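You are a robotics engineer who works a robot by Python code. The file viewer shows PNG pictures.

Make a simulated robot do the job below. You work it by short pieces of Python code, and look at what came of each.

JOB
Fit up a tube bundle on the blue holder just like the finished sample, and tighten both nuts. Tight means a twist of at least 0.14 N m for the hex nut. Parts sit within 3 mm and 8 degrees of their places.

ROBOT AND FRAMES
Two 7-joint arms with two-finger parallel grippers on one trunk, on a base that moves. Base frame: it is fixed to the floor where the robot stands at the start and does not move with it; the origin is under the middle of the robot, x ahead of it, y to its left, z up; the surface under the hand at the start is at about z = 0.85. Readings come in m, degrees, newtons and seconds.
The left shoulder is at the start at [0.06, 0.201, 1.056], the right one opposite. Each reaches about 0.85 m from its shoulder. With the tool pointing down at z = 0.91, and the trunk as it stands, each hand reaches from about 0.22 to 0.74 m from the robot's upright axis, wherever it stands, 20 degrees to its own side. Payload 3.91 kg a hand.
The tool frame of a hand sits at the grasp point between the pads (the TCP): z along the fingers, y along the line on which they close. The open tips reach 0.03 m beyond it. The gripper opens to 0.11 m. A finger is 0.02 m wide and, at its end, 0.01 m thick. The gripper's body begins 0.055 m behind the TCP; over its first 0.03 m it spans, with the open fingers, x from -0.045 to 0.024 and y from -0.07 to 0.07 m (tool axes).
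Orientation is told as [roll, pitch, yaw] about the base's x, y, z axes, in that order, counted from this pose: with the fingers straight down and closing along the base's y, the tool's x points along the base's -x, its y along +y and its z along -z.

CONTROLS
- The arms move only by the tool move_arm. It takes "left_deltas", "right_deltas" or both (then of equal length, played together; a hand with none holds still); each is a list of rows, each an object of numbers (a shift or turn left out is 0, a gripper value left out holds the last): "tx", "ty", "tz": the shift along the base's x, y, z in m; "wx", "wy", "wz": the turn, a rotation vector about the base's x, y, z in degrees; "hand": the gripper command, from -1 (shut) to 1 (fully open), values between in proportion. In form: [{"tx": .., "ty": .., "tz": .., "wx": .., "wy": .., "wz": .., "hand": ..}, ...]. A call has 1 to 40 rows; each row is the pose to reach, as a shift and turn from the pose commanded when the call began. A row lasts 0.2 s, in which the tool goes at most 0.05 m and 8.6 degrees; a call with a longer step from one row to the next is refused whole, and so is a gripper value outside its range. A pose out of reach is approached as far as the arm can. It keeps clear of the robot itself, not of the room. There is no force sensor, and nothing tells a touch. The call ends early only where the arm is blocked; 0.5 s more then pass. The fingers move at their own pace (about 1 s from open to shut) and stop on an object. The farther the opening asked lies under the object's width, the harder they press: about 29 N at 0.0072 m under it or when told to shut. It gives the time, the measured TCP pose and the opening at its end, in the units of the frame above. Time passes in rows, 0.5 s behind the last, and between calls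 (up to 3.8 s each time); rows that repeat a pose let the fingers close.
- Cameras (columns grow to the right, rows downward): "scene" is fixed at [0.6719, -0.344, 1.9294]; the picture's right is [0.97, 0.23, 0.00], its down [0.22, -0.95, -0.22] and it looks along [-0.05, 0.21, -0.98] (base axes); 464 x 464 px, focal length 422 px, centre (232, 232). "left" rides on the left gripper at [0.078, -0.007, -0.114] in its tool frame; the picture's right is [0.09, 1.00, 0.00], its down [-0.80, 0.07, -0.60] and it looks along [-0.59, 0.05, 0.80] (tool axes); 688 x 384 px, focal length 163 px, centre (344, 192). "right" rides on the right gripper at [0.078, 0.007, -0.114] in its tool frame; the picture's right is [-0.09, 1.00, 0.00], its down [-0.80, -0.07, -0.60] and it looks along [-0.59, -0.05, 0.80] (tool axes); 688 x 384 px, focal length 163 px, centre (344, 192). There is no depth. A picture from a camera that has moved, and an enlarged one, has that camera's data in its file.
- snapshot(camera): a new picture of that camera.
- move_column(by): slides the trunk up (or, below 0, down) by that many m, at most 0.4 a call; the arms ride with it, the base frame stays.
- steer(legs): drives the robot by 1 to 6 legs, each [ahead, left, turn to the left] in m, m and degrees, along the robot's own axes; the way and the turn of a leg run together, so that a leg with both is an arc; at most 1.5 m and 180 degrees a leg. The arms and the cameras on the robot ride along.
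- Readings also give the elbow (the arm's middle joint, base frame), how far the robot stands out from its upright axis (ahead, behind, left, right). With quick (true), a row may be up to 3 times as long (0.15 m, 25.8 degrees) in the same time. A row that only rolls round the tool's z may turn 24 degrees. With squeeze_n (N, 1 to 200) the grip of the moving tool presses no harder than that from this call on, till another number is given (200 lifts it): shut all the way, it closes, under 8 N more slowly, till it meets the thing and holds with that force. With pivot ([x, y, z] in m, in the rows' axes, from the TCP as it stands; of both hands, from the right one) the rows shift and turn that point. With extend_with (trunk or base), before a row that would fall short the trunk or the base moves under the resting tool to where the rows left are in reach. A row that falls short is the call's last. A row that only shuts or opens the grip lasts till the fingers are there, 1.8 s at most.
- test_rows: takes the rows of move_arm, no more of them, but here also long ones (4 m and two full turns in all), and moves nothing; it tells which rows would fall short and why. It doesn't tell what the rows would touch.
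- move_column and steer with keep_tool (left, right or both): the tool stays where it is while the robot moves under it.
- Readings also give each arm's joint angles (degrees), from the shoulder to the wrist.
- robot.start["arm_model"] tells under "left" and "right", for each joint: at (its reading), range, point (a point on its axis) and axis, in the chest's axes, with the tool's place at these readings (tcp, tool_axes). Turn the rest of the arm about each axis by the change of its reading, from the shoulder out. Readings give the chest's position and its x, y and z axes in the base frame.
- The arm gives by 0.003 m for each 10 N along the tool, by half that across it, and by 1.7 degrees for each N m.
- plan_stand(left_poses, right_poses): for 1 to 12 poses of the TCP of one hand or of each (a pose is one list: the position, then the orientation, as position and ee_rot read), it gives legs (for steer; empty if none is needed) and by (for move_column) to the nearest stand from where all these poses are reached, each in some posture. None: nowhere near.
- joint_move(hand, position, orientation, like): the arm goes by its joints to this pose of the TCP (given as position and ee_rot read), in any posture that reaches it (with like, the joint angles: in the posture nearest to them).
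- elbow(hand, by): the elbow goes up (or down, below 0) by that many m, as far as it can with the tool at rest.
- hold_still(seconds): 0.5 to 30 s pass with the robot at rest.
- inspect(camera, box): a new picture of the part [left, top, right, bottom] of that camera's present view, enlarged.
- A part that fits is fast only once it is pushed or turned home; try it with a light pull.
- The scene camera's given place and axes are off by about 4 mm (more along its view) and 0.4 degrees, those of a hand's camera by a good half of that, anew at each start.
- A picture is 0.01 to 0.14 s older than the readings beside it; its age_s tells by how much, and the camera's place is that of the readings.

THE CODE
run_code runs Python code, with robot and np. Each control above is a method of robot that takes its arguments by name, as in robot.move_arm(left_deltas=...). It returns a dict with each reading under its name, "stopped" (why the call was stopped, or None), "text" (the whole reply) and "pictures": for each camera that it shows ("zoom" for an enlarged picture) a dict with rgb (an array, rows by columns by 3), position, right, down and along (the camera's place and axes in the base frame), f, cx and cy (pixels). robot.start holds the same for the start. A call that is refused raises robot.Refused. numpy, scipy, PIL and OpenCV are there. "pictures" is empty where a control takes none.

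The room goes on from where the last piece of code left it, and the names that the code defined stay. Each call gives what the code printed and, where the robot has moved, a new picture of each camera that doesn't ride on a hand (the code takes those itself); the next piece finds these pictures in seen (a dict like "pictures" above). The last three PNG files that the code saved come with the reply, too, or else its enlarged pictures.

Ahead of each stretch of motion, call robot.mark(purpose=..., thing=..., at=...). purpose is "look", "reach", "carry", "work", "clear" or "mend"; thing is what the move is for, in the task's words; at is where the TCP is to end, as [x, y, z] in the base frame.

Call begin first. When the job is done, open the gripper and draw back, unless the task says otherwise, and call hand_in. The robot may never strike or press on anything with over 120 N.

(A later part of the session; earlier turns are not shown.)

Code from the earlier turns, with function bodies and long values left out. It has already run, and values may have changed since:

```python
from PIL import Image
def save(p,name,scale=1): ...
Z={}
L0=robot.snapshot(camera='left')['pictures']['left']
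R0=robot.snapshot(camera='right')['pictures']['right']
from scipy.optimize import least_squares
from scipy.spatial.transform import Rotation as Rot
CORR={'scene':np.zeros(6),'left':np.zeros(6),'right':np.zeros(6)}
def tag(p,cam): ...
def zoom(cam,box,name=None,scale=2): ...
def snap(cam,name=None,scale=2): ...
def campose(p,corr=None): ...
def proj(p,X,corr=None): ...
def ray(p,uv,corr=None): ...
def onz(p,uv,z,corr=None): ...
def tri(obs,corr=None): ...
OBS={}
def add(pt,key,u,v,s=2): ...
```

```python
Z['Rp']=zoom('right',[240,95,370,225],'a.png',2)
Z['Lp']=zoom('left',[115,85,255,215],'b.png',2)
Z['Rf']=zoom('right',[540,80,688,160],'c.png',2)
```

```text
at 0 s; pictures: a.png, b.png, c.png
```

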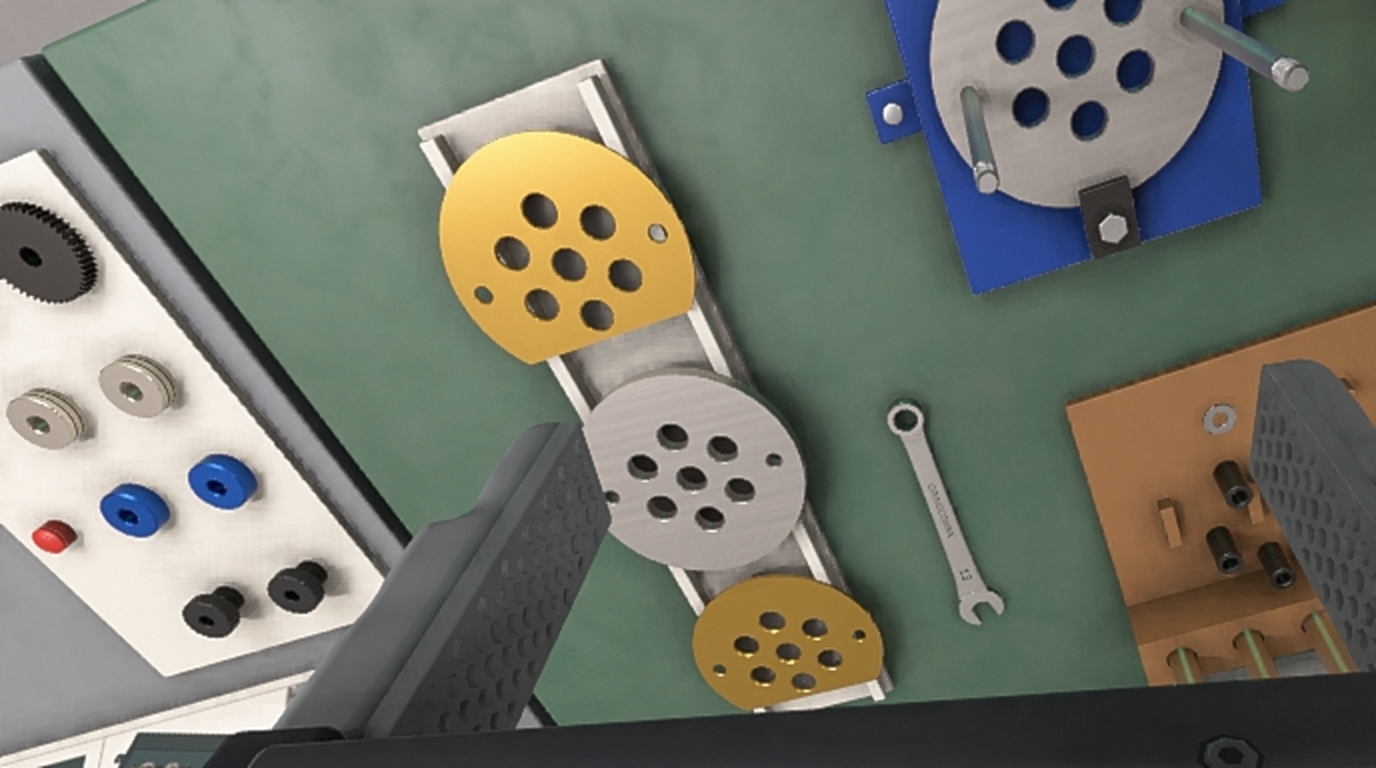

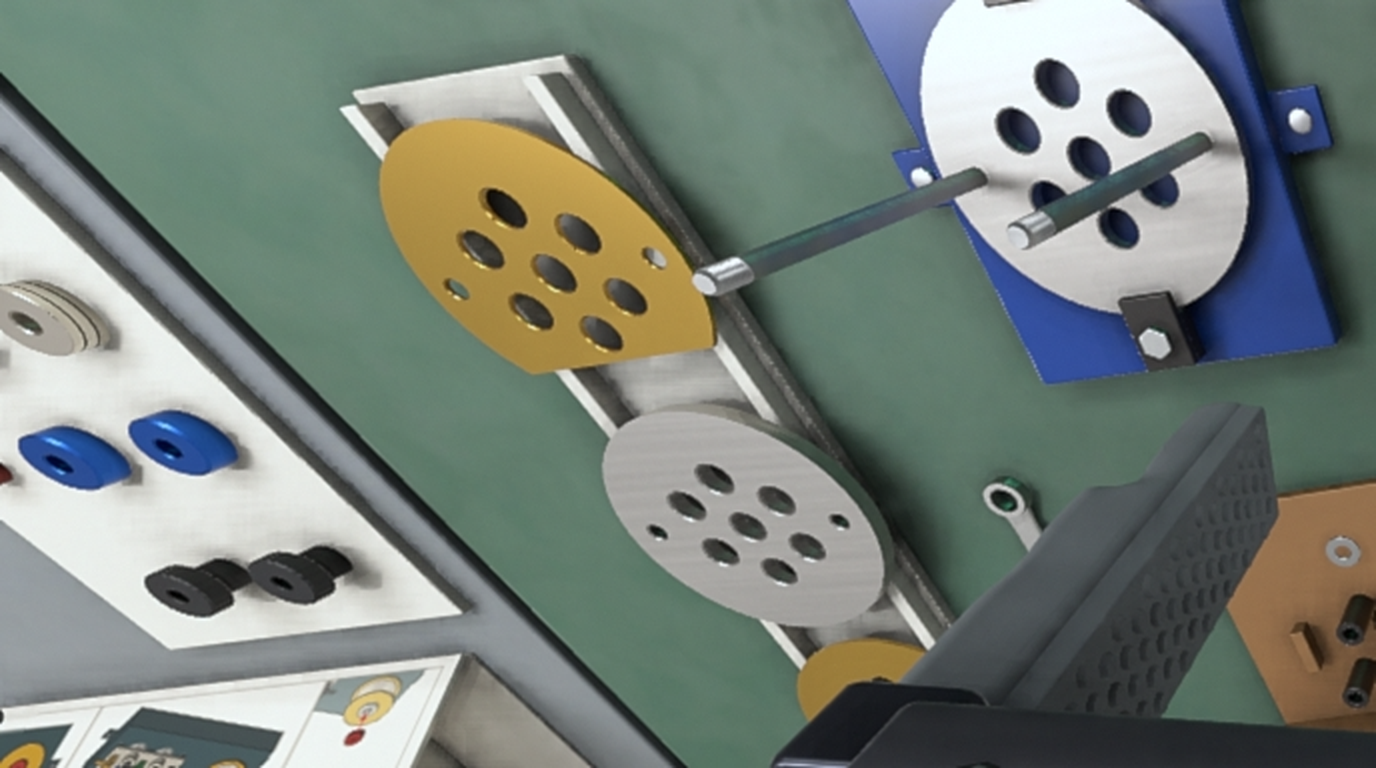

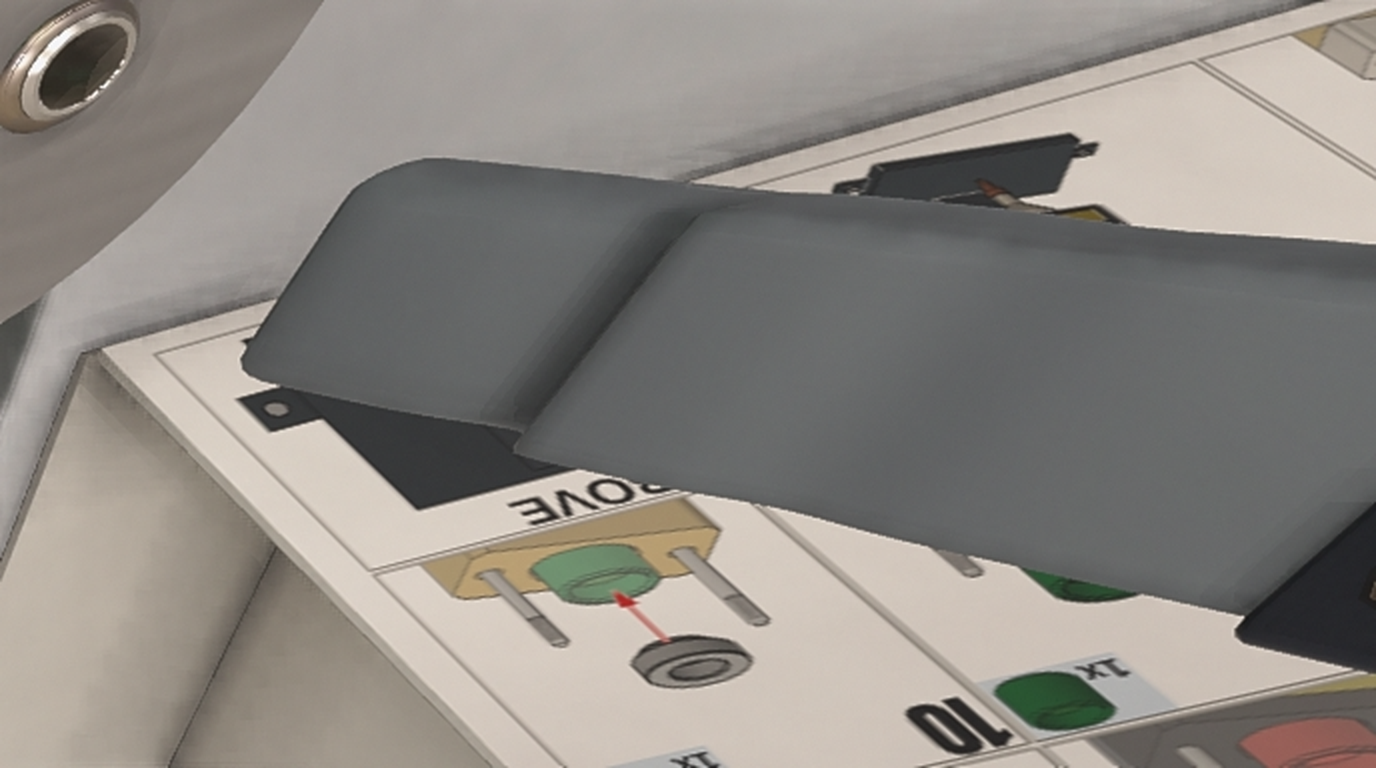

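```python
Z['Lk']=zoom('left',[275,152,385,218],'a.png',2)
Z['Rk']=zoom('right',[365,125,495,215],'b.png',2)
Z['Sk']=zoom('scene',[265,135,335,210],'c.png',2)
```

```text
at 0 s; pictures: a.png, b.png, c.png
```

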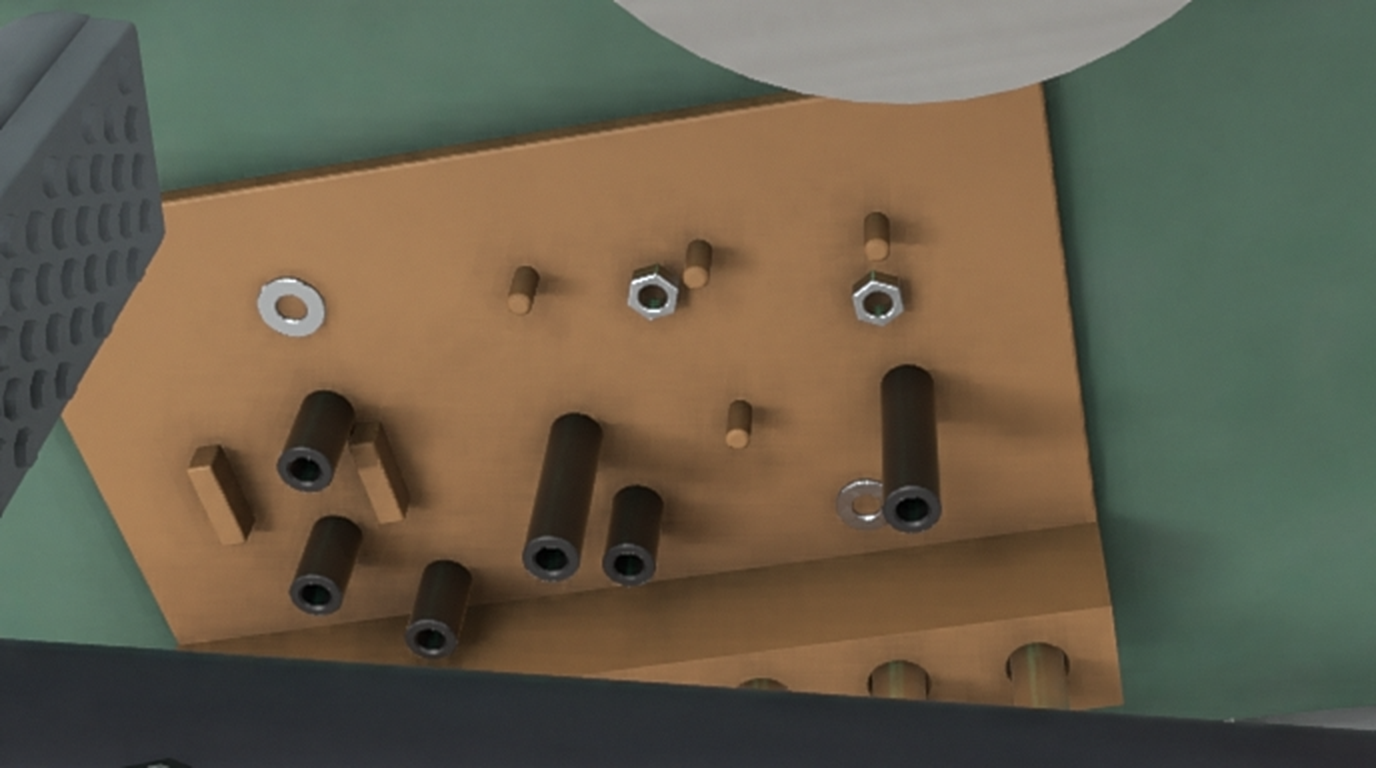

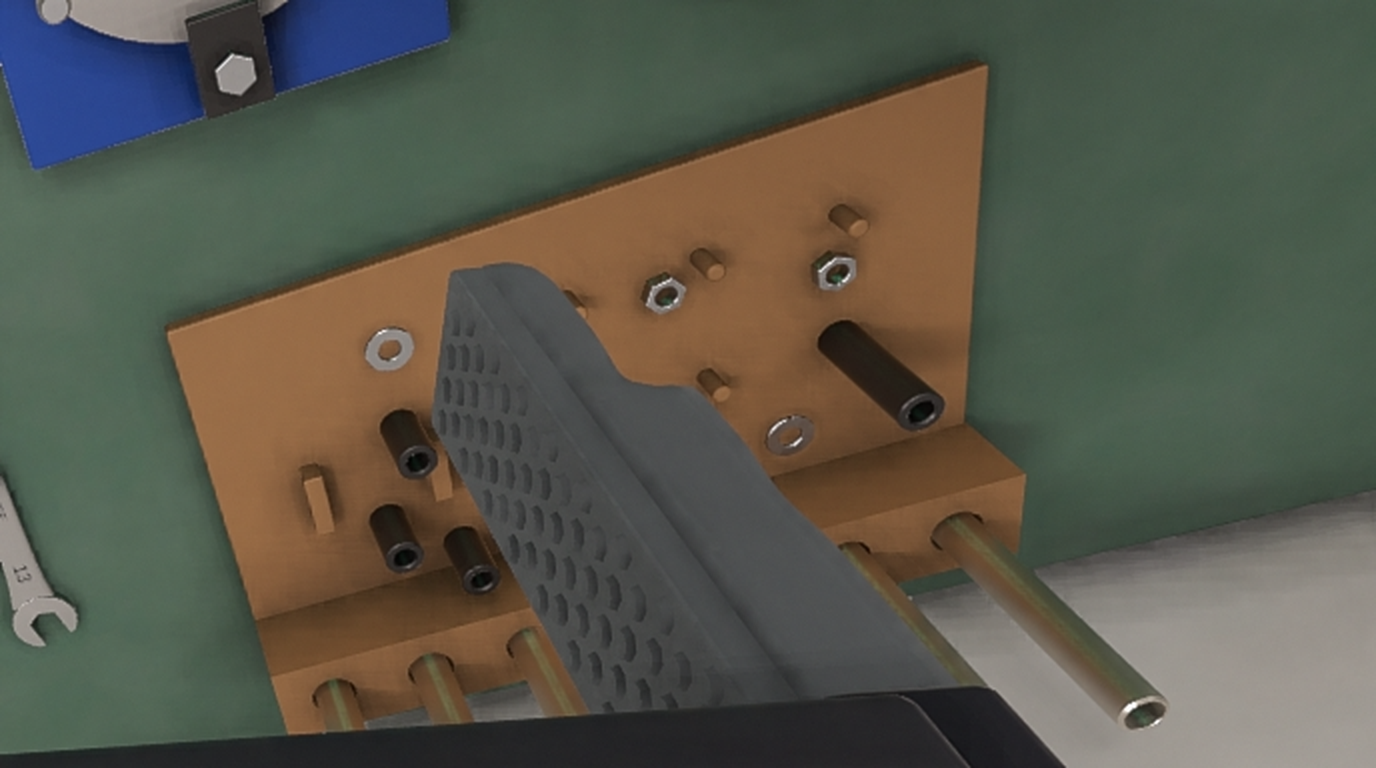

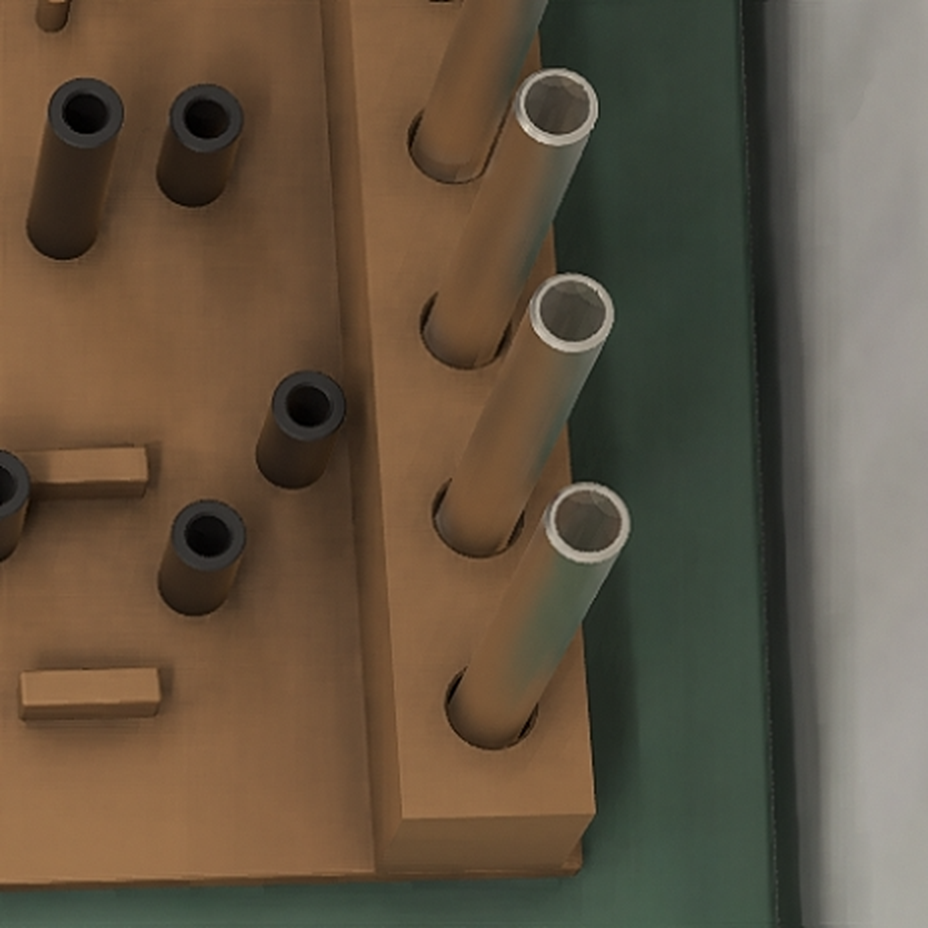

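```python
def addm(pt,**kw):
    for k,uv in kw.items(): add(pt,k,*uv)
addm('w1',Lk=(291,306),Rk=(389,349),Sp2=(177,534))
addm('w2',Rk=(790,435),Sp1=(709,425))
addm('n1',Lk=(653,297),Rk=(666,297),Sp1=(236,665))
addm('n2',Lk=(878,302),Rk=(837,273),Sp1=(295,342))
addm('spA',Lk=(305,468),Rk=(417,461),Sp2=(384,487))
addm('spB',Lk=(316,594),Rk=(403,556),Sp2=(633,545))
addm('spC',Lk=(432,638),Rk=(480,578),Sp2=(749,396))
addm('spD',Lk=(629,564),Sp2=(631,64))
addm('lgA',Lk=(551,558),Sp2=(492,58))
addm('lgB',Lk=(912,509),Rk=(921,410),Sp1=(505,170))
addm('t1',Rk=(1144,713),Sp3=(501,131))
addm('pin1',Lk=(877,249),Rk=(857,226),Sp1=(173,304))
addm('pin2',Lk=(696,277),Rk=(714,270),Sp1=(183,566))
addm('pin3',Lk=(738,437),Rk=(721,392),Sp1=(495,558))
addm('b1c',Rp=(569,264),Lp=(554,273),plates=(196,437))
addm('b1L',Rp=(657,233),Lp=(654,258),plates=(200,335))
addm('b1R',Rp=(484,295),Lp=(456,289),plates=(192,543))
addm('tc',Rp=(691,478),Lp=(748,526),plates=(464,425))
addm('tL',Rp=(774,460),Lp=(839,521),plates=(472,323))
addm('tR',Lp=(657,532),plates=(456,530))
addm('b2c',Rp=(788,652),plates=(763,432))
addm('b2L',Rp=(859,635),plates=(762,330))
addm('b2R',Rp=(720,670),plates=(764,538))
addm('ring',Rp=(905,417),Lp=(1003,497),plates=(494,180))
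def BA(OBS,extra=None,verbose=True):
    global CORR,PT
    names=[k for k,o in OBS.items() if len(o)>=2]
    cams=['scene','left','right']
    x0=np.concatenate([CORR[c] for c in cams]+[tri(OBS[k])[0] for k in names])
    sig={'scene':np.r_[.004,.004,.006,[np.radians(.4)]*3],'left':np.r_[[.0022]*3,[np.radians(.22)]*3],'right':np.r_[[.0022]*3,[np.radians(.22)]*3]}
    def un(x): return {c:x[6*i:6*i+6] for i,c in enumerate(cams)},{k:x[18+3*i:21+3*i] for i,k in enumerate(names)}
    def res(x):
        c,P=un(x); r=[c[k]/sig[k] for k in cams]
        for k in names:
            for p,uv in OBS[k]: r.append((proj(p,P[k],c)-uv)/0.6)
        if extra: r.append(np.array(extra(c,P)))
        return np.concatenate(r)
    s=least_squares(res,x0,loss='soft_l1',x_scale=1e-3)
    CORR,PT=un(s.x)
    if verbose:
        for c in cams: print(c,CORR[c][:3]*1000,np.degrees(CORR[c][3:]))
        for k in names: print(k,PT[k],[round(float(np.linalg.norm(proj(p,PT[k])-uv)),1) for p,uv in OBS[k]])
def extra(c,P):
    r=[]
    for a,b in [('rodL','rodR'),('boltN','boltF'),('tabL','tabR'),('sL','sR'),('n1','n2'),('w1','w2'),('spA','spB'),('spA','spC'),('spA','spD'),('lgA','lgB'),('b1c','b2c'),('b1L','b1R'),('sN','sF'),('h0','hF')]:
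        r.append((P[a][2]-P[b][2])/0.0002)
    return r
BA(OBS,extra)
for a,b in [('rodL','rodR'),('sL','sR'),('b1L','b1R'),('tL','tR'),('b2L','b2R'),('h0','hF'),('sN','sF')]:
    d=PT[a]-PT[b];print(a,b,np.linalg.norm(d),np.degrees(np.arctan2(-d[0],d[1])))
```

```text
scene [1.1509 1.2928 2.179 ] [ 0.2254  0.043  -0.1619]
left [-0.0553  0.304   1.562 ] [ 0.0087 -0.047  -0.2227]
right [ 0.0603 -0.4305 -3.1149] [ 0.1297 -0.0546  0.0857]
rodL [0.4164 0.0128 1.0283] [1.0, 1.1, 0.3]
rodR [ 0.4385 -0.0841  1.0283] [0.3, 0.2, 0.6]
boltN [ 0.3537 -0.0523  0.8905] [0.4, 0.3, 0.7]
boltF [ 0.5008 -0.0191  0.8905] [0.4, 0.5, 0.3]
h0 [ 0.4271 -0.0356  0.8783] [0.2, 0.1, 0.2]
hN [ 0.4    -0.0418  0.8787] [0.2, 0.2]
hF [ 0.4542 -0.0294  0.8783] [0.3, 0.1, 0.2]
hNL [ 0.4081 -0.0152  0.8782] [0.2, 0.7, 0.3]
hNR [ 0.4189 -0.0621  0.8785] [0.0, 0.0]
hFL [ 0.4354 -0.0086  0.8772] [0.5, 0.3]
hFR [ 0.4461 -0.056   0.8779] [0.0, 0.0]
tabL [0.408  0.0487 0.8616] [0.1, 0.2, 0.2]
tabR [ 0.4464 -0.12    0.8616] [1.0, 0.1, 0.7]
sL [0.3797 0.2436 1.0626] [0.2, 2.4, 0.3]
sR [0.404  0.1472 1.0625] [1.2, 1.5, 0.5]
s0 [0.3917 0.1959 1.0515] [0.3, 1.0, 0.5]
sN [0.3646 0.189  1.0515] [0.7, 0.3, 0.3]
sF [0.4187 0.2028 1.0515] [0.5, 1.2, 0.8]
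w1 [0.6226 0.0497 0.8622] [0.1, 0.3, 0.1]
w2 [0.678  0.2185 0.8622] [0.2, 0.1]
n1 [0.6069 0.1517 0.8672] [0.4, 0.7, 0.5]
n2 [0.6031 0.2145 0.8671] [0.3, 0.2, 0.1]
spA [0.6586 0.0572 0.8897] [0.0, 0.2, 0.1]
spB [0.7051 0.0568 0.8898] [0.2, 0.7, 0.2]
spC [0.7197 0.0901 0.8897] [0.4, 0.6, 0.1]
spD [0.6851 0.1491 0.8898] [0.1, 0.1]
lgA [0.6601 0.1302 0.9197] [0.1, 0.0]
lgB [0.6342 0.2262 0.9197] [0.1, 0.4, 0.1]
t1 [0.7042 0.2716 1.0095] [0.5, 0.3]
pin1 [0.5812 0.212  0.8756] [0.2, 0.9, 0.3]
pin2 [0.5942 0.1638 0.8754] [0.6, 0.7, 0.1]
pin3 [0.6469 0.1781 0.8752] [0.2, 0.0, 0.1]
b1c [ 0.498  -0.2885  0.8762] [0.2, 0.1, 0.3]
b1L [ 0.487  -0.2404  0.876 ] [0.4, 0.2, 0.1]
b1R [ 0.5096 -0.3372  0.876 ] [0.1, 0.1, 0.1]
tc [ 0.6224 -0.2535  0.8827] [0.4, 0.1, 0.2]
tL [ 0.6147 -0.2046  0.883 ] [0.2, 0.1, 0.3]
tR [ 0.6305 -0.3023  0.8831] [0.2, 0.2]
b2c [ 0.7627 -0.2226  0.8762] [0.1, 0.1]
b2L [ 0.752  -0.1742  0.8765] [0.2, 0.1]
b2R [ 0.7739 -0.2713  0.8763] [0.4, 0.3]
ring [ 0.606  -0.1296  0.8612] [0.1, 0.6, 0.9]
rodL rodR 0.09938200916119315 12.834475939465488
sL sR 0.09942306898925685 14.136994888512525
b1L b1R 0.09934675678962149 13.164249469273557
tL tR 0.09902496223183153 9.165991101134365
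b2L b2R 0.09945428395463934 12.687743504705145
h0 hF 0.02778773341751774 102.79681424244136
sN sF 0.055738928435172704 104.31363868645555
at 0 s; pictures: none, as the robot has not moved
```

```python
Z['Rbase']=zoom('right',[290,0,430,60],'a.png',2)
Z['Lbase']=zoom('left',[240,0,380,60],'b.png',2)
Z['Sbase']=zoom('scene',[0,0,290,290],'c.png',2)
S0=snap('scene')
TH=np.radians(12.83); U=np.array([np.cos(TH),np.sin(TH),0]); V=np.array([-np.sin(TH),np.cos(TH),0]); W=np.array([0,0,1.])
def uv_(X): X=np.asarray(X); return np.stack([X@U,X@V,X[...,2]],-1)
for px in [(100,372),(125,41),(332,372),(318,41)]: print(uv_(onz(S0,px,0.853)))
for k in PT: print(k,uv_(PT[k]))
```

```text
[ 0.2622 -0.59    0.853 ]
[0.2602 0.3303 0.853 ]
[ 0.8253 -0.5838  0.853 ]
[0.8232 0.3372 0.853 ]
rodL [ 0.4089 -0.08    1.0283]
rodR [ 0.4089 -0.1794  1.0283]
boltN [ 0.3332 -0.1296  0.8905]
boltF [ 0.4841 -0.1299  0.8905]
h0 [ 0.4085 -0.1295  0.8783]
hN [ 0.3807 -0.1296  0.8787]
hF [ 0.4363 -0.1295  0.8783]
hNL [ 0.3946 -0.1055  0.8782]
hNR [ 0.3947 -0.1536  0.8785]
hFL [ 0.4227 -0.105   0.8772]
hFR [ 0.4225 -0.1536  0.8779]
tabL [ 0.4086 -0.0431  0.8616]
tabR [ 0.4086 -0.2161  0.8616]
sL [0.4243 0.1532 1.0626]
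sR [0.4266 0.0538 1.0625]
s0 [0.4255 0.104  1.0515]
sN [0.3975 0.1034 1.0515]
sF [0.4532 0.1048 1.0515]
w1 [ 0.6181 -0.0898  0.8622]
w2 [0.7096 0.0625 0.8622]
n1 [0.6255 0.0131 0.8672]
n2 [0.6357 0.0752 0.8671]
spA [ 0.6548 -0.0905  0.8897]
spB [ 0.7001 -0.1012  0.8898]
spC [ 0.7218 -0.072   0.8897]
spD [ 0.7011 -0.0067  0.8898]
lgA [ 0.6725 -0.0196  0.9197]
lgB [0.6686 0.0798 0.9197]
t1 [0.7469 0.1084 1.0095]
pin1 [0.6137 0.0776 0.8756]
pin2 [0.6157 0.0277 0.8754]
pin3 [0.6703 0.03   0.8752]
b1c [ 0.4215 -0.3919  0.8762]
b1L [ 0.4214 -0.3426  0.876 ]
b1R [ 0.422  -0.4419  0.876 ]
tc [ 0.5506 -0.3854  0.8827]
tL [ 0.5539 -0.336   0.883 ]
tR [ 0.5476 -0.4348  0.8831]
b2c [ 0.6943 -0.3864  0.8762]
b2L [ 0.6945 -0.3369  0.8765]
b2R [ 0.6943 -0.4363  0.8763]
ring [ 0.5621 -0.261   0.8612]
at 0 s; pictures: a.png, b.png, c.png
```

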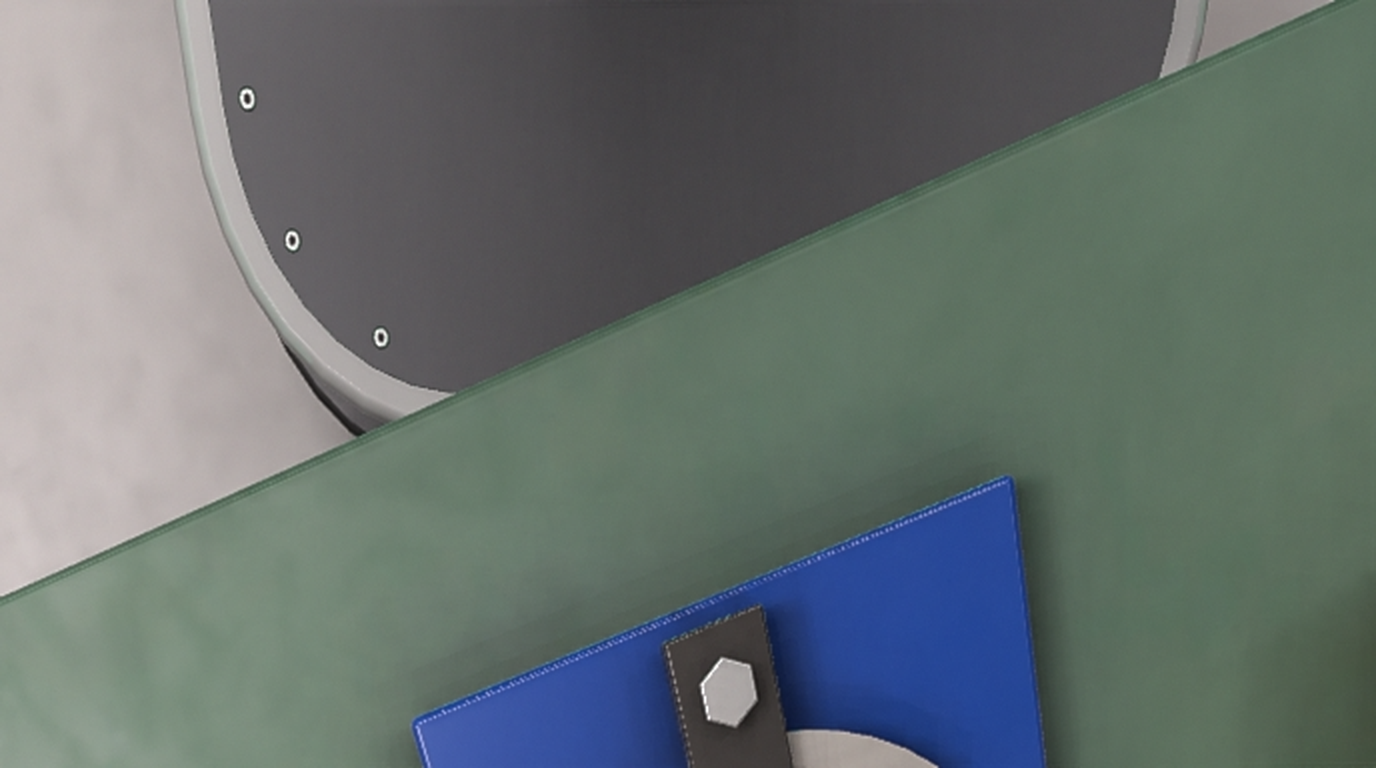

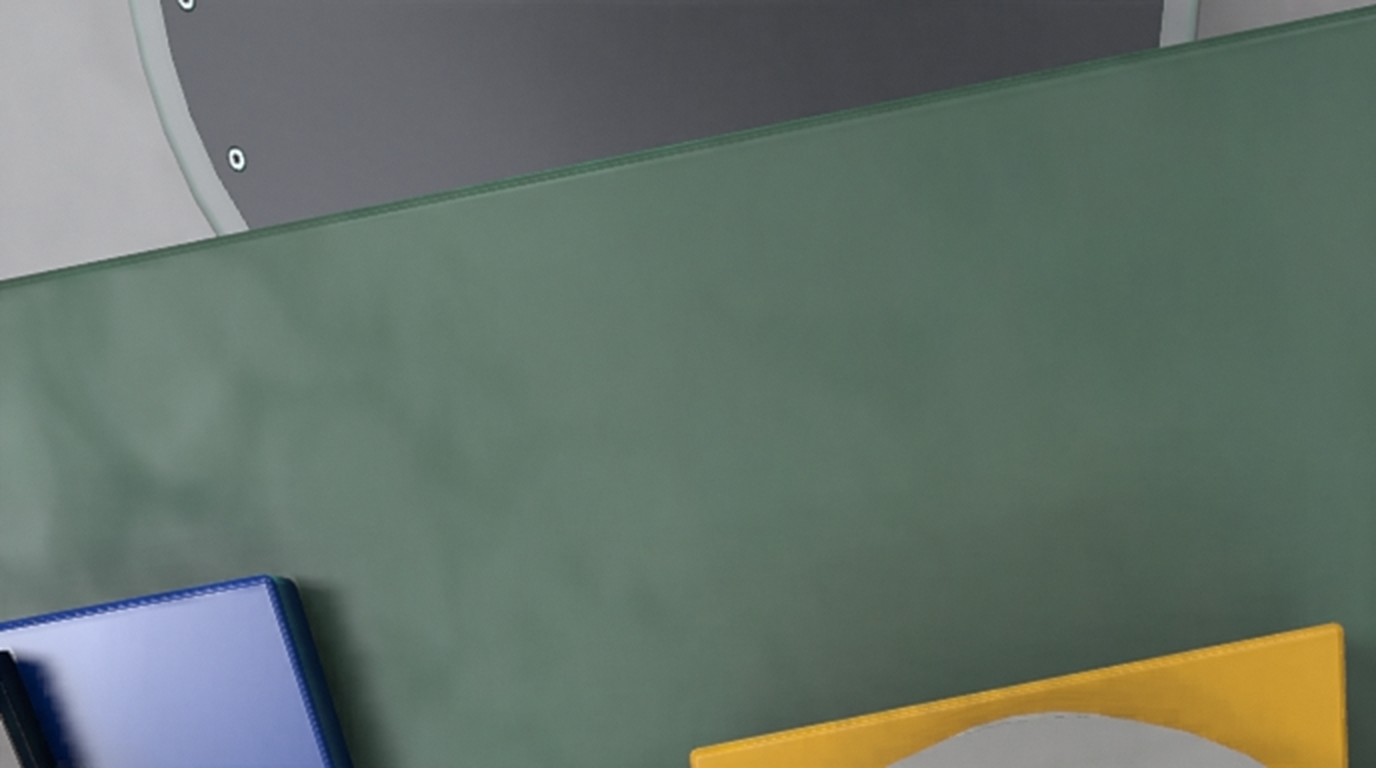

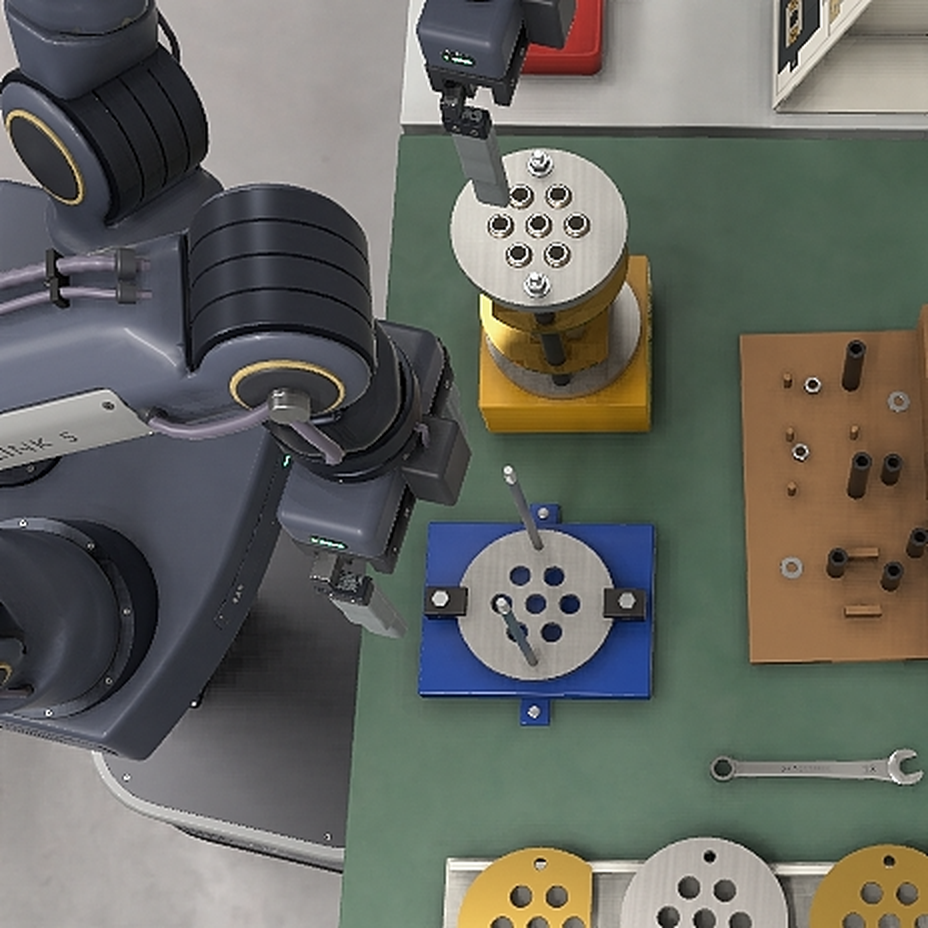

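```python
for px in [(150,757),(230,625),(288,460),(195,705)]:
    print(px,[onz(Z['Sbase'],np.array(px)/2,z)[:2] for z in (0.75,0.85,0.95)])
for px in [(247,98),(292,240),(381,338),(455,392),(400,415),(180,20),(1205,20)]:
    print(px,[onz(Z['Rbase'],np.array(px)/2,z)[:2] for z in (0.2,0.3)])
from scipy.ndimage import map_coordinates, gaussian_filter1d
def samp(p,X):
    uv=proj(p,X)-0.5
    im=np.asarray(p['rgb'],float)
    return np.stack([map_coordinates(im[...,c],[uv[...,1],uv[...,0]],order=1,mode='nearest') for c in range(3)],-1)
def circ(p,c,r,dr=0.001,a0=0,a1=360,n=90,fixr=None,sign=0,it=2,R=None):
    c=np.array(c,float); R=np.eye(3) if R is None else R
    for _ in range(it):
        a=np.radians(np.linspace(a0,a1,n,endpoint=False)); rr=np.linspace(r-dr,r+dr,61)
        d=np.stack([np.cos(a),np.sin(a),0*a],-1)@R.T
        I=samp(p,c+d[:,None]*rr[None,:,None])
        g=gaussian_filter1d(I,1.5,axis=1,order=1)
        G=np.linalg.norm(g,axis=-1) if sign==0 else np.maximum(sign*g.sum(-1),0)
        j=G[:,2:-2].argmax(1)+2; w=G[np.arange(n),j]
        re=rr[j]; P=np.stack([np.cos(a),np.sin(a)],-1)*re[:,None]
        wt=np.minimum(w/np.median(w),1)
        f=lambda x:wt*(np.linalg.norm(P-x[:2],axis=1)-(fixr or x[2]))/1e-4
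        s=least_squares(f,[0,0,r],loss='cauchy',x_scale=1e-3)
        c=c+R@np.r_[s.x[:2],0]; r=fixr or s.x[2]
    return c,r,float(np.median(abs(s.fun))*0.1)
def ortho(p,c,half,res=0.0002,R=None):
    # top view of the plane through c: picture right = -V, up = U
    ex,ey=(-V,-U) if R is None else R
    t=np.arange(-half,half,res)+res/2
    X=np.asarray(c)+t[None,:,None]*ex+t[:,None,None]*ey
    return samp(p,X).astype(np.uint8)
Z['Sb1']=zoom('scene',[135,255,200,320]);Z['St']=zoom('scene',[188,255,253,320]);Z['Sb2']=zoom('scene',[245,255,310,320])
for key,c in (('Sb1','b1c'),('St','tc'),('Sb2','b2c')):
    print(c,'rim',circ(Z[key],PT[c],0.0645,0.003,70,310) ,'hole',circ(Z[key],PT[c],0.009,0.002),'rodhole',circ(Z[key],PT[c[:-1]+'L'],0.0047,0.001))
    t=np.linspace(0.03,0.05,201); I=samp(Z[key],PT[c]+t[:,None]*U+0.025*V); g=np.linalg.norm(np.gradient(I,axis=0),axis=1); print(' flat',t[g.argmax()])
print('bottom',circ(Z['Sb'],PT['h0'],0.0645,0.003),circ(Z['Sb'],PT['h0'],0.009,0.002,sign=1))
print('spacer',circ(Z['Sp2'],PT['spA'],0.007,0.001,sign=1),circ(Z['Sp2'],PT['spA'],0.0045,0.001,sign=1))
print('washer',circ(Z['Sp2'],PT['w1'],0.0085,0.001),circ(Z['Sp2'],PT['w1'],0.0043,0.001))
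print('tube',circ(Z['Sp3'],PT['t1'],0.008,0.001,sign=-1),circ(Z['Sp3'],PT['t1'],0.006,0.001,sign=1))
print('nut',circ(Z['Sp1'],PT['n1'],0.004,0.001,sign=1))
Image.fromarray(np.hstack([ortho(Z[k],PT[c],0.07,0.0003) for k,c in (('Sb1','b1c'),('St','tc'),('Sb2','b2c'))])).save('a.png')
```

```text
(150, 757) [array([ 0.1007, -0.2164]), array([ 0.1493, -0.2273]), array([ 0.198 , -0.2382])]
(230, 625) [array([ 0.1311, -0.0823]), array([ 0.1771, -0.1046]), array([ 0.2232, -0.1269])]
(288, 460) [array([0.1328, 0.0851]), array([0.1787, 0.0486]), array([0.2246, 0.0121])]
(195, 705) [array([ 0.1243, -0.1615]), array([ 0.1709, -0.177 ]), array([ 0.2176, -0.1926])]
(247, 98) [array([ 0.0966, -0.2157]), array([ 0.1187, -0.2057])]
(292, 240) [array([ 0.1476, -0.2024]), array([ 0.1653, -0.1935])]
(381, 338) [array([ 0.1878, -0.1623]), array([ 0.2021, -0.1569])]
(455, 392) [array([ 0.212 , -0.1261]), array([ 0.2242, -0.1238])]
(400, 415) [array([ 0.2184, -0.1566]), array([ 0.23  , -0.1516])]
(180, 20) [array([ 0.0682, -0.243 ]), array([ 0.0928, -0.2306])]
(1205, 20) [array([0.1131, 0.2512]), array([0.1338, 0.221 ])]
b1c rim (array([ 0.4984, -0.2887,  0.8762]), np.float64(0.06246012270164124), 0.029500542119459423) hole (array([ 0.4984, -0.2887,  0.8762]), np.float64(0.008848320845442487), 0.0391082185833799) rodhole (array([ 0.4869, -0.2404,  0.876 ]), np.float64(0.004873137489534343), 0.06261498175109043)
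 flat 0.0411
tc rim (array([ 0.6228, -0.2537,  0.8827]), np.float64(0.06447672243194429), 0.0181869893315853) hole (array([ 0.6228, -0.2537,  0.8827]), np.float64(0.009057278131028407), 0.04861002358920105) rodhole (array([ 0.615 , -0.2047,  0.883 ]), np.float64(0.005091636825579577), 0.04357108758614586)
 flat 0.045700000000000005
b2c rim (array([ 0.7629, -0.223 ,  0.8762]), np.float64(0.06246052643705336), 0.027217431788261994) hole (array([ 0.7632, -0.2231,  0.8762]), np.float64(0.008548342743466627), 0.0928473412472338) rodhole (array([ 0.7522, -0.1746,  0.8765]), np.float64(0.004875355757189913), 0.06395482019998955)
 flat 0.0411
bottom (array([ 0.4271, -0.0353,  0.8783]), np.float64(0.0645773807443603), 0.053841411700028735) (array([ 0.4275, -0.0358,  0.8783]), np.float64(0.008460412602538511), 0.07090798068988516)
spacer (array([0.6587, 0.0572, 0.8897]), np.float64(0.007952953622170208), 0.0490012096174431) (array([0.6586, 0.0568, 0.8897]), np.float64(0.004694939910265607), 0.11014094583660648)
washer (array([0.6227, 0.0497, 0.8622]), np.float64(0.009172886266799707), 0.05670331406699014) (array([0.6227, 0.0496, 0.8622]), np.float64(0.004607444923859065), 0.08271080680329274)
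tube (array([0.7043, 0.2709, 1.0095]), np.float64(0.007827968152350692), 0.07942361795001208) (array([0.7043, 0.2715, 1.0095]), np.float64(0.006107263780185572), 0.04759657982705267)
nut (array([0.6069, 0.1516, 0.8672]), np.float64(0.004341082054561883), 0.0366844058707523)
at 0 s; pictures: a.png
```

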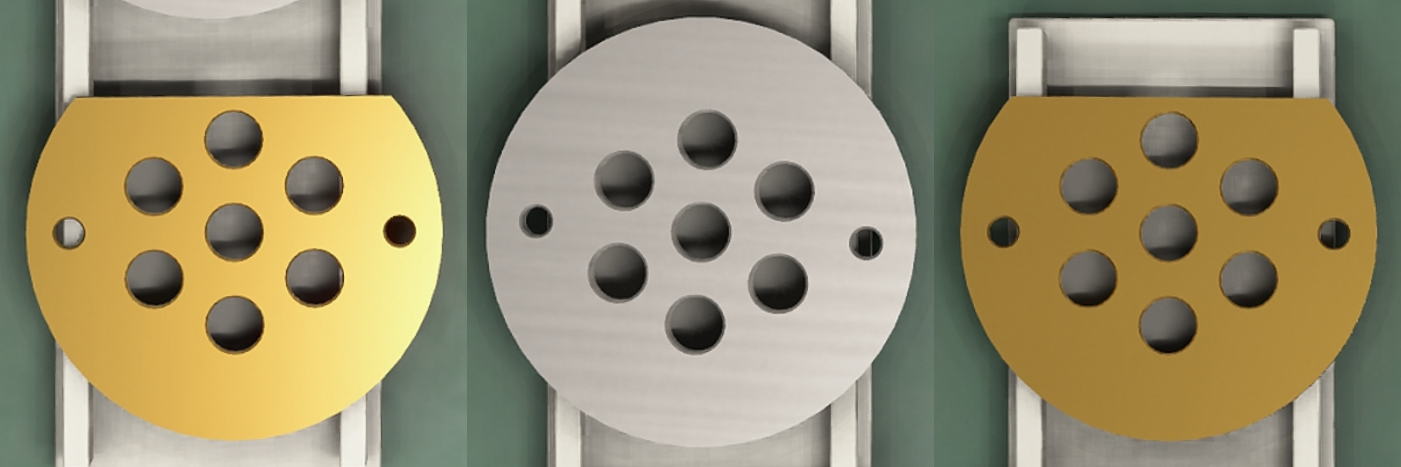

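```python
R0M=np.diag([-1.,1,-1])
def rpy2R(rpy): return Rot.from_euler('xyz',rpy,degrees=True).as_matrix()@R0M
def R2rpy(R): return Rot.from_matrix(R@R0M.T).as_euler('xyz',degrees=True)
st=robot.start
for h,p in (('right',R0),('left',L0)):
    Rt=rpy2R(st[h+'_ee_rot']); T=np.array(st[h+'_position'])
    o,M=campose(p,{h:np.zeros(6)})
    print(h,'mount',Rt.T@(o-T),'\n',(Rt.T@M).T)
Z['Rf1']=zoom('right',[385,148,480,215],'a.png');Z['Rf2']=zoom('right',[215,158,310,225],'b.png')
Z['Sg']=zoom('scene',[80,90,160,205],'c.png')
```

```text
right mount [ 0.0772  0.0058 -0.1132] 
 [[-0.0871  0.9962 -0.0007]
 [-0.8018 -0.0705 -0.5935]
 [-0.5913 -0.0511  0.8048]]
left mount [ 0.0792 -0.0062 -0.1142] 
 [[ 0.0879  0.9961  0.    ]
 [-0.8002  0.0706 -0.5955]
 [-0.5932  0.0523  0.8033]]
at 0 s; pictures: a.png, b.png, c.png
```

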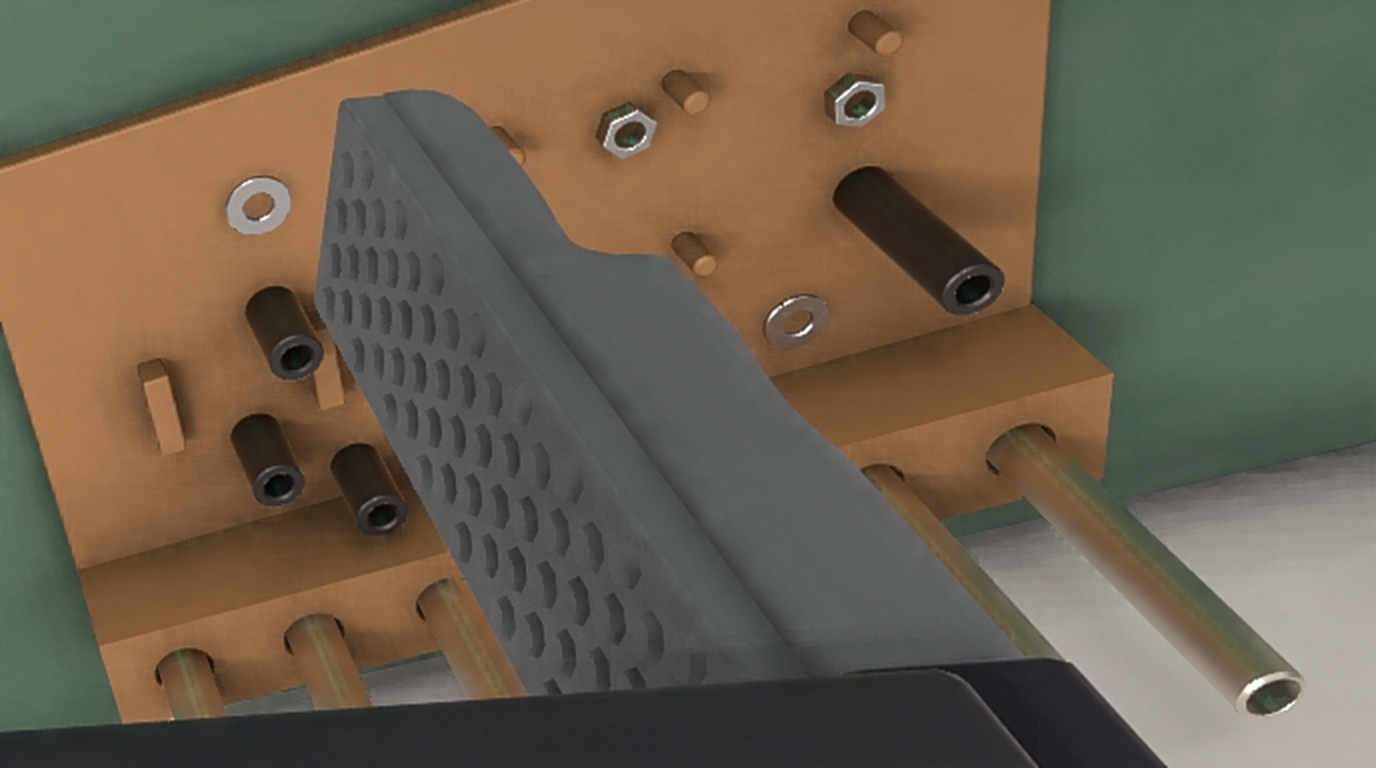

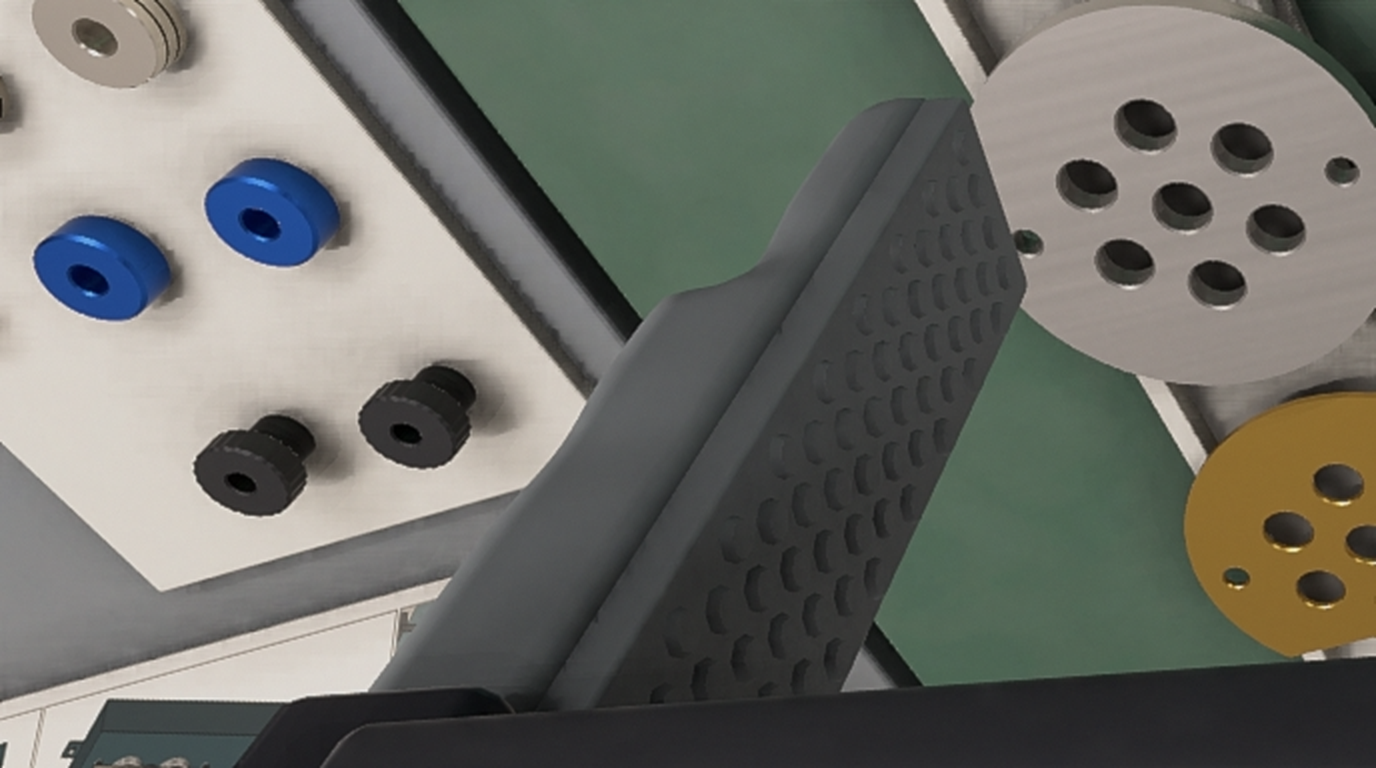

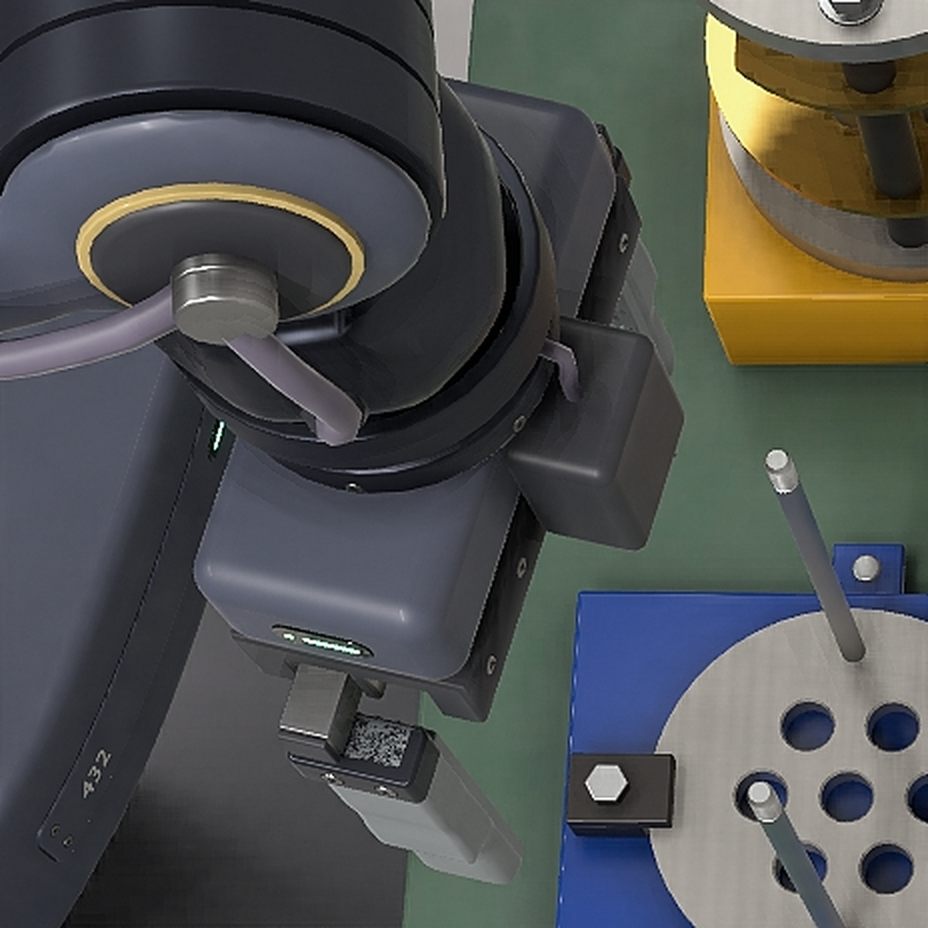

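```python
def nominal_mount(h):
    s=1 if h=='right' else -1
    a=np.array([-0.5925,-s*0.0518,0.804]);a/=np.linalg.norm(a)
    r=np.array([-s*0.0872,0.9962,0]); r-=a*(a@r); r/=np.linalg.norm(r)
    return np.array([0.078,s*0.0068,-0.114]),np.array([r,np.cross(a,r),a]).T
def toolpose_from_pic(p):
    o,M=campose(p,{p['cam']:np.zeros(6)}); t,Mm=nominal_mount(p['cam'])
    R=M@Mm.T; return o-R@t,R
def toolray(p,uv):
    T,R=toolpose_from_pic(p); o,d=ray(p,uv); return R.T@(o-T),d@R
def onplane_tool(p,uv,ax,val):
    o,d=toolray(p,uv); return o+d*(val-o[ax])/d[ax]
for key,y,pts in (('Rf1',0.055,[(343,101),(315,300),(527,697),(730,690)]),('Rf2',-0.055,[(966,99),(1027,288),(842,692),(598,710)])):
    for px in pts: print(key,px,onplane_tool(Z[key],np.array(px)/2,1,y)*1000)
for key,pts in (('Rf1',[(385,95),(430,90),(470,110),(570,243),(665,257),(790,405),(1010,655)]),('Rf2',[(925,99),(890,99),(760,262),(672,296),(565,440),(372,690)])):
    for px in pts: print(key,px,onplane_tool(Z[key],np.array(px)/2,0,0.009)*1000)
print(toolpose_from_pic(R0)[0],R2rpy(toolpose_from_pic(R0)[1]),toolpose_from_pic(L0)[0],R2rpy(toolpose_from_pic(L0)[1]))
import inspect as _i
print([m for m in dir(robot) if not m.startswith('_')])
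```

```text
Rf1 (343, 101) [12.6593 55.     23.9244]
Rf1 (315, 300) [-6.041  55.     24.3795]
Rf1 (527, 697) [ -6.6093  55.     -25.7412]
Rf1 (730, 690) [ 11.4627  55.     -45.0376]
Rf2 (966, 99) [ 11.1389 -55.      26.2904]
Rf2 (1027, 288) [ -7.8721 -55.      25.9608]
Rf2 (842, 692) [ -8.2169 -55.     -24.4028]
Rf2 (598, 710) [ 11.0989 -55.     -44.6388]
Rf1 (385, 95) [ 9.     61.2446 32.011 ]
Rf1 (430, 90) [ 9.     65.0737 32.2631]
Rf1 (470, 110) [ 9.     66.9313 27.8948]
Rf1 (570, 243) [ 9.     66.4095  5.0557]
Rf1 (665, 257) [ 9.     71.934   2.0615]
Rf1 (790, 405) [  9.      71.6531 -17.1498]
Rf1 (1010, 655) [  9.      71.731  -41.2158]
Rf2 (925, 99) [  9.     -60.7994  31.368 ]
Rf2 (890, 99) [  9.    -64.137  31.938]
Rf2 (760, 262) [  9.     -65.8273   5.4382]
Rf2 (672, 296) [  9.     -71.1115   1.4188]
Rf2 (565, 440) [  9.     -71.1473 -16.2213]
Rf2 (372, 690) [  9.     -71.6511 -39.6179]
[ 0.4332 -0.1063  1.2438] [ 0.0473  0.1842 -0.0938] [0.4038 0.1899 1.2079] [0.0072 0.1412 0.0415]
['Refused', 'start']
at 0 s; pictures: none, as the robot has not moved
```

```python
print(tri([(Z['Rbase'],np.array((247,98))/2),(Z['Lbase'],np.array((187,0))/2)]))
print(tri([(Z['Rbase'],np.array((292,240))/2),(Z['Lbase'],np.array((236,158))/2)]))
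for z in (0.2,0.25,0.3): print(z,[onz(Z['Sbase'],np.array(px)/2,z)[:2] for px in [(328,836),(126,777),(95,755),(340,868)]])
zb=tri([(Z['Rbase'],np.array((292,240))/2),(Z['Lbase'],np.array((236,158))/2)])[0][2]
ims=[ortho(p,[0,0,zb],0.4,0.0018,R=(np.array([0,-1.,0]),np.array([-1.,0,0]))) for p in (S0,R0,L0)]
Image.fromarray(np.hstack(ims)).save('a.png')
zoom('right',[0,30,200,200],'b.png');zoom('left',[560,0,688,200],'c.png');
```

```text
(array([ 0.11  , -0.2098,  0.2577]), [np.float64(0.68), np.float64(0.68)])
(array([ 0.1583, -0.1971,  0.2597]), [np.float64(0.15), np.float64(0.15)])
0.2 [array([ 0.091 , -0.2022]), array([-0.1885, -0.1893]), array([-0.2378, -0.1708]), array([ 0.1184, -0.2383])]
0.25 [array([ 0.1078, -0.2063]), array([-0.1636, -0.1938]), array([-0.2114, -0.1759]), array([ 0.1345, -0.2414])]
0.3 [array([ 0.1247, -0.2105]), array([-0.1386, -0.1983]), array([-0.185 , -0.1809]), array([ 0.1506, -0.2445])]
at 0 s; pictures: a.png, b.png, c.png
```

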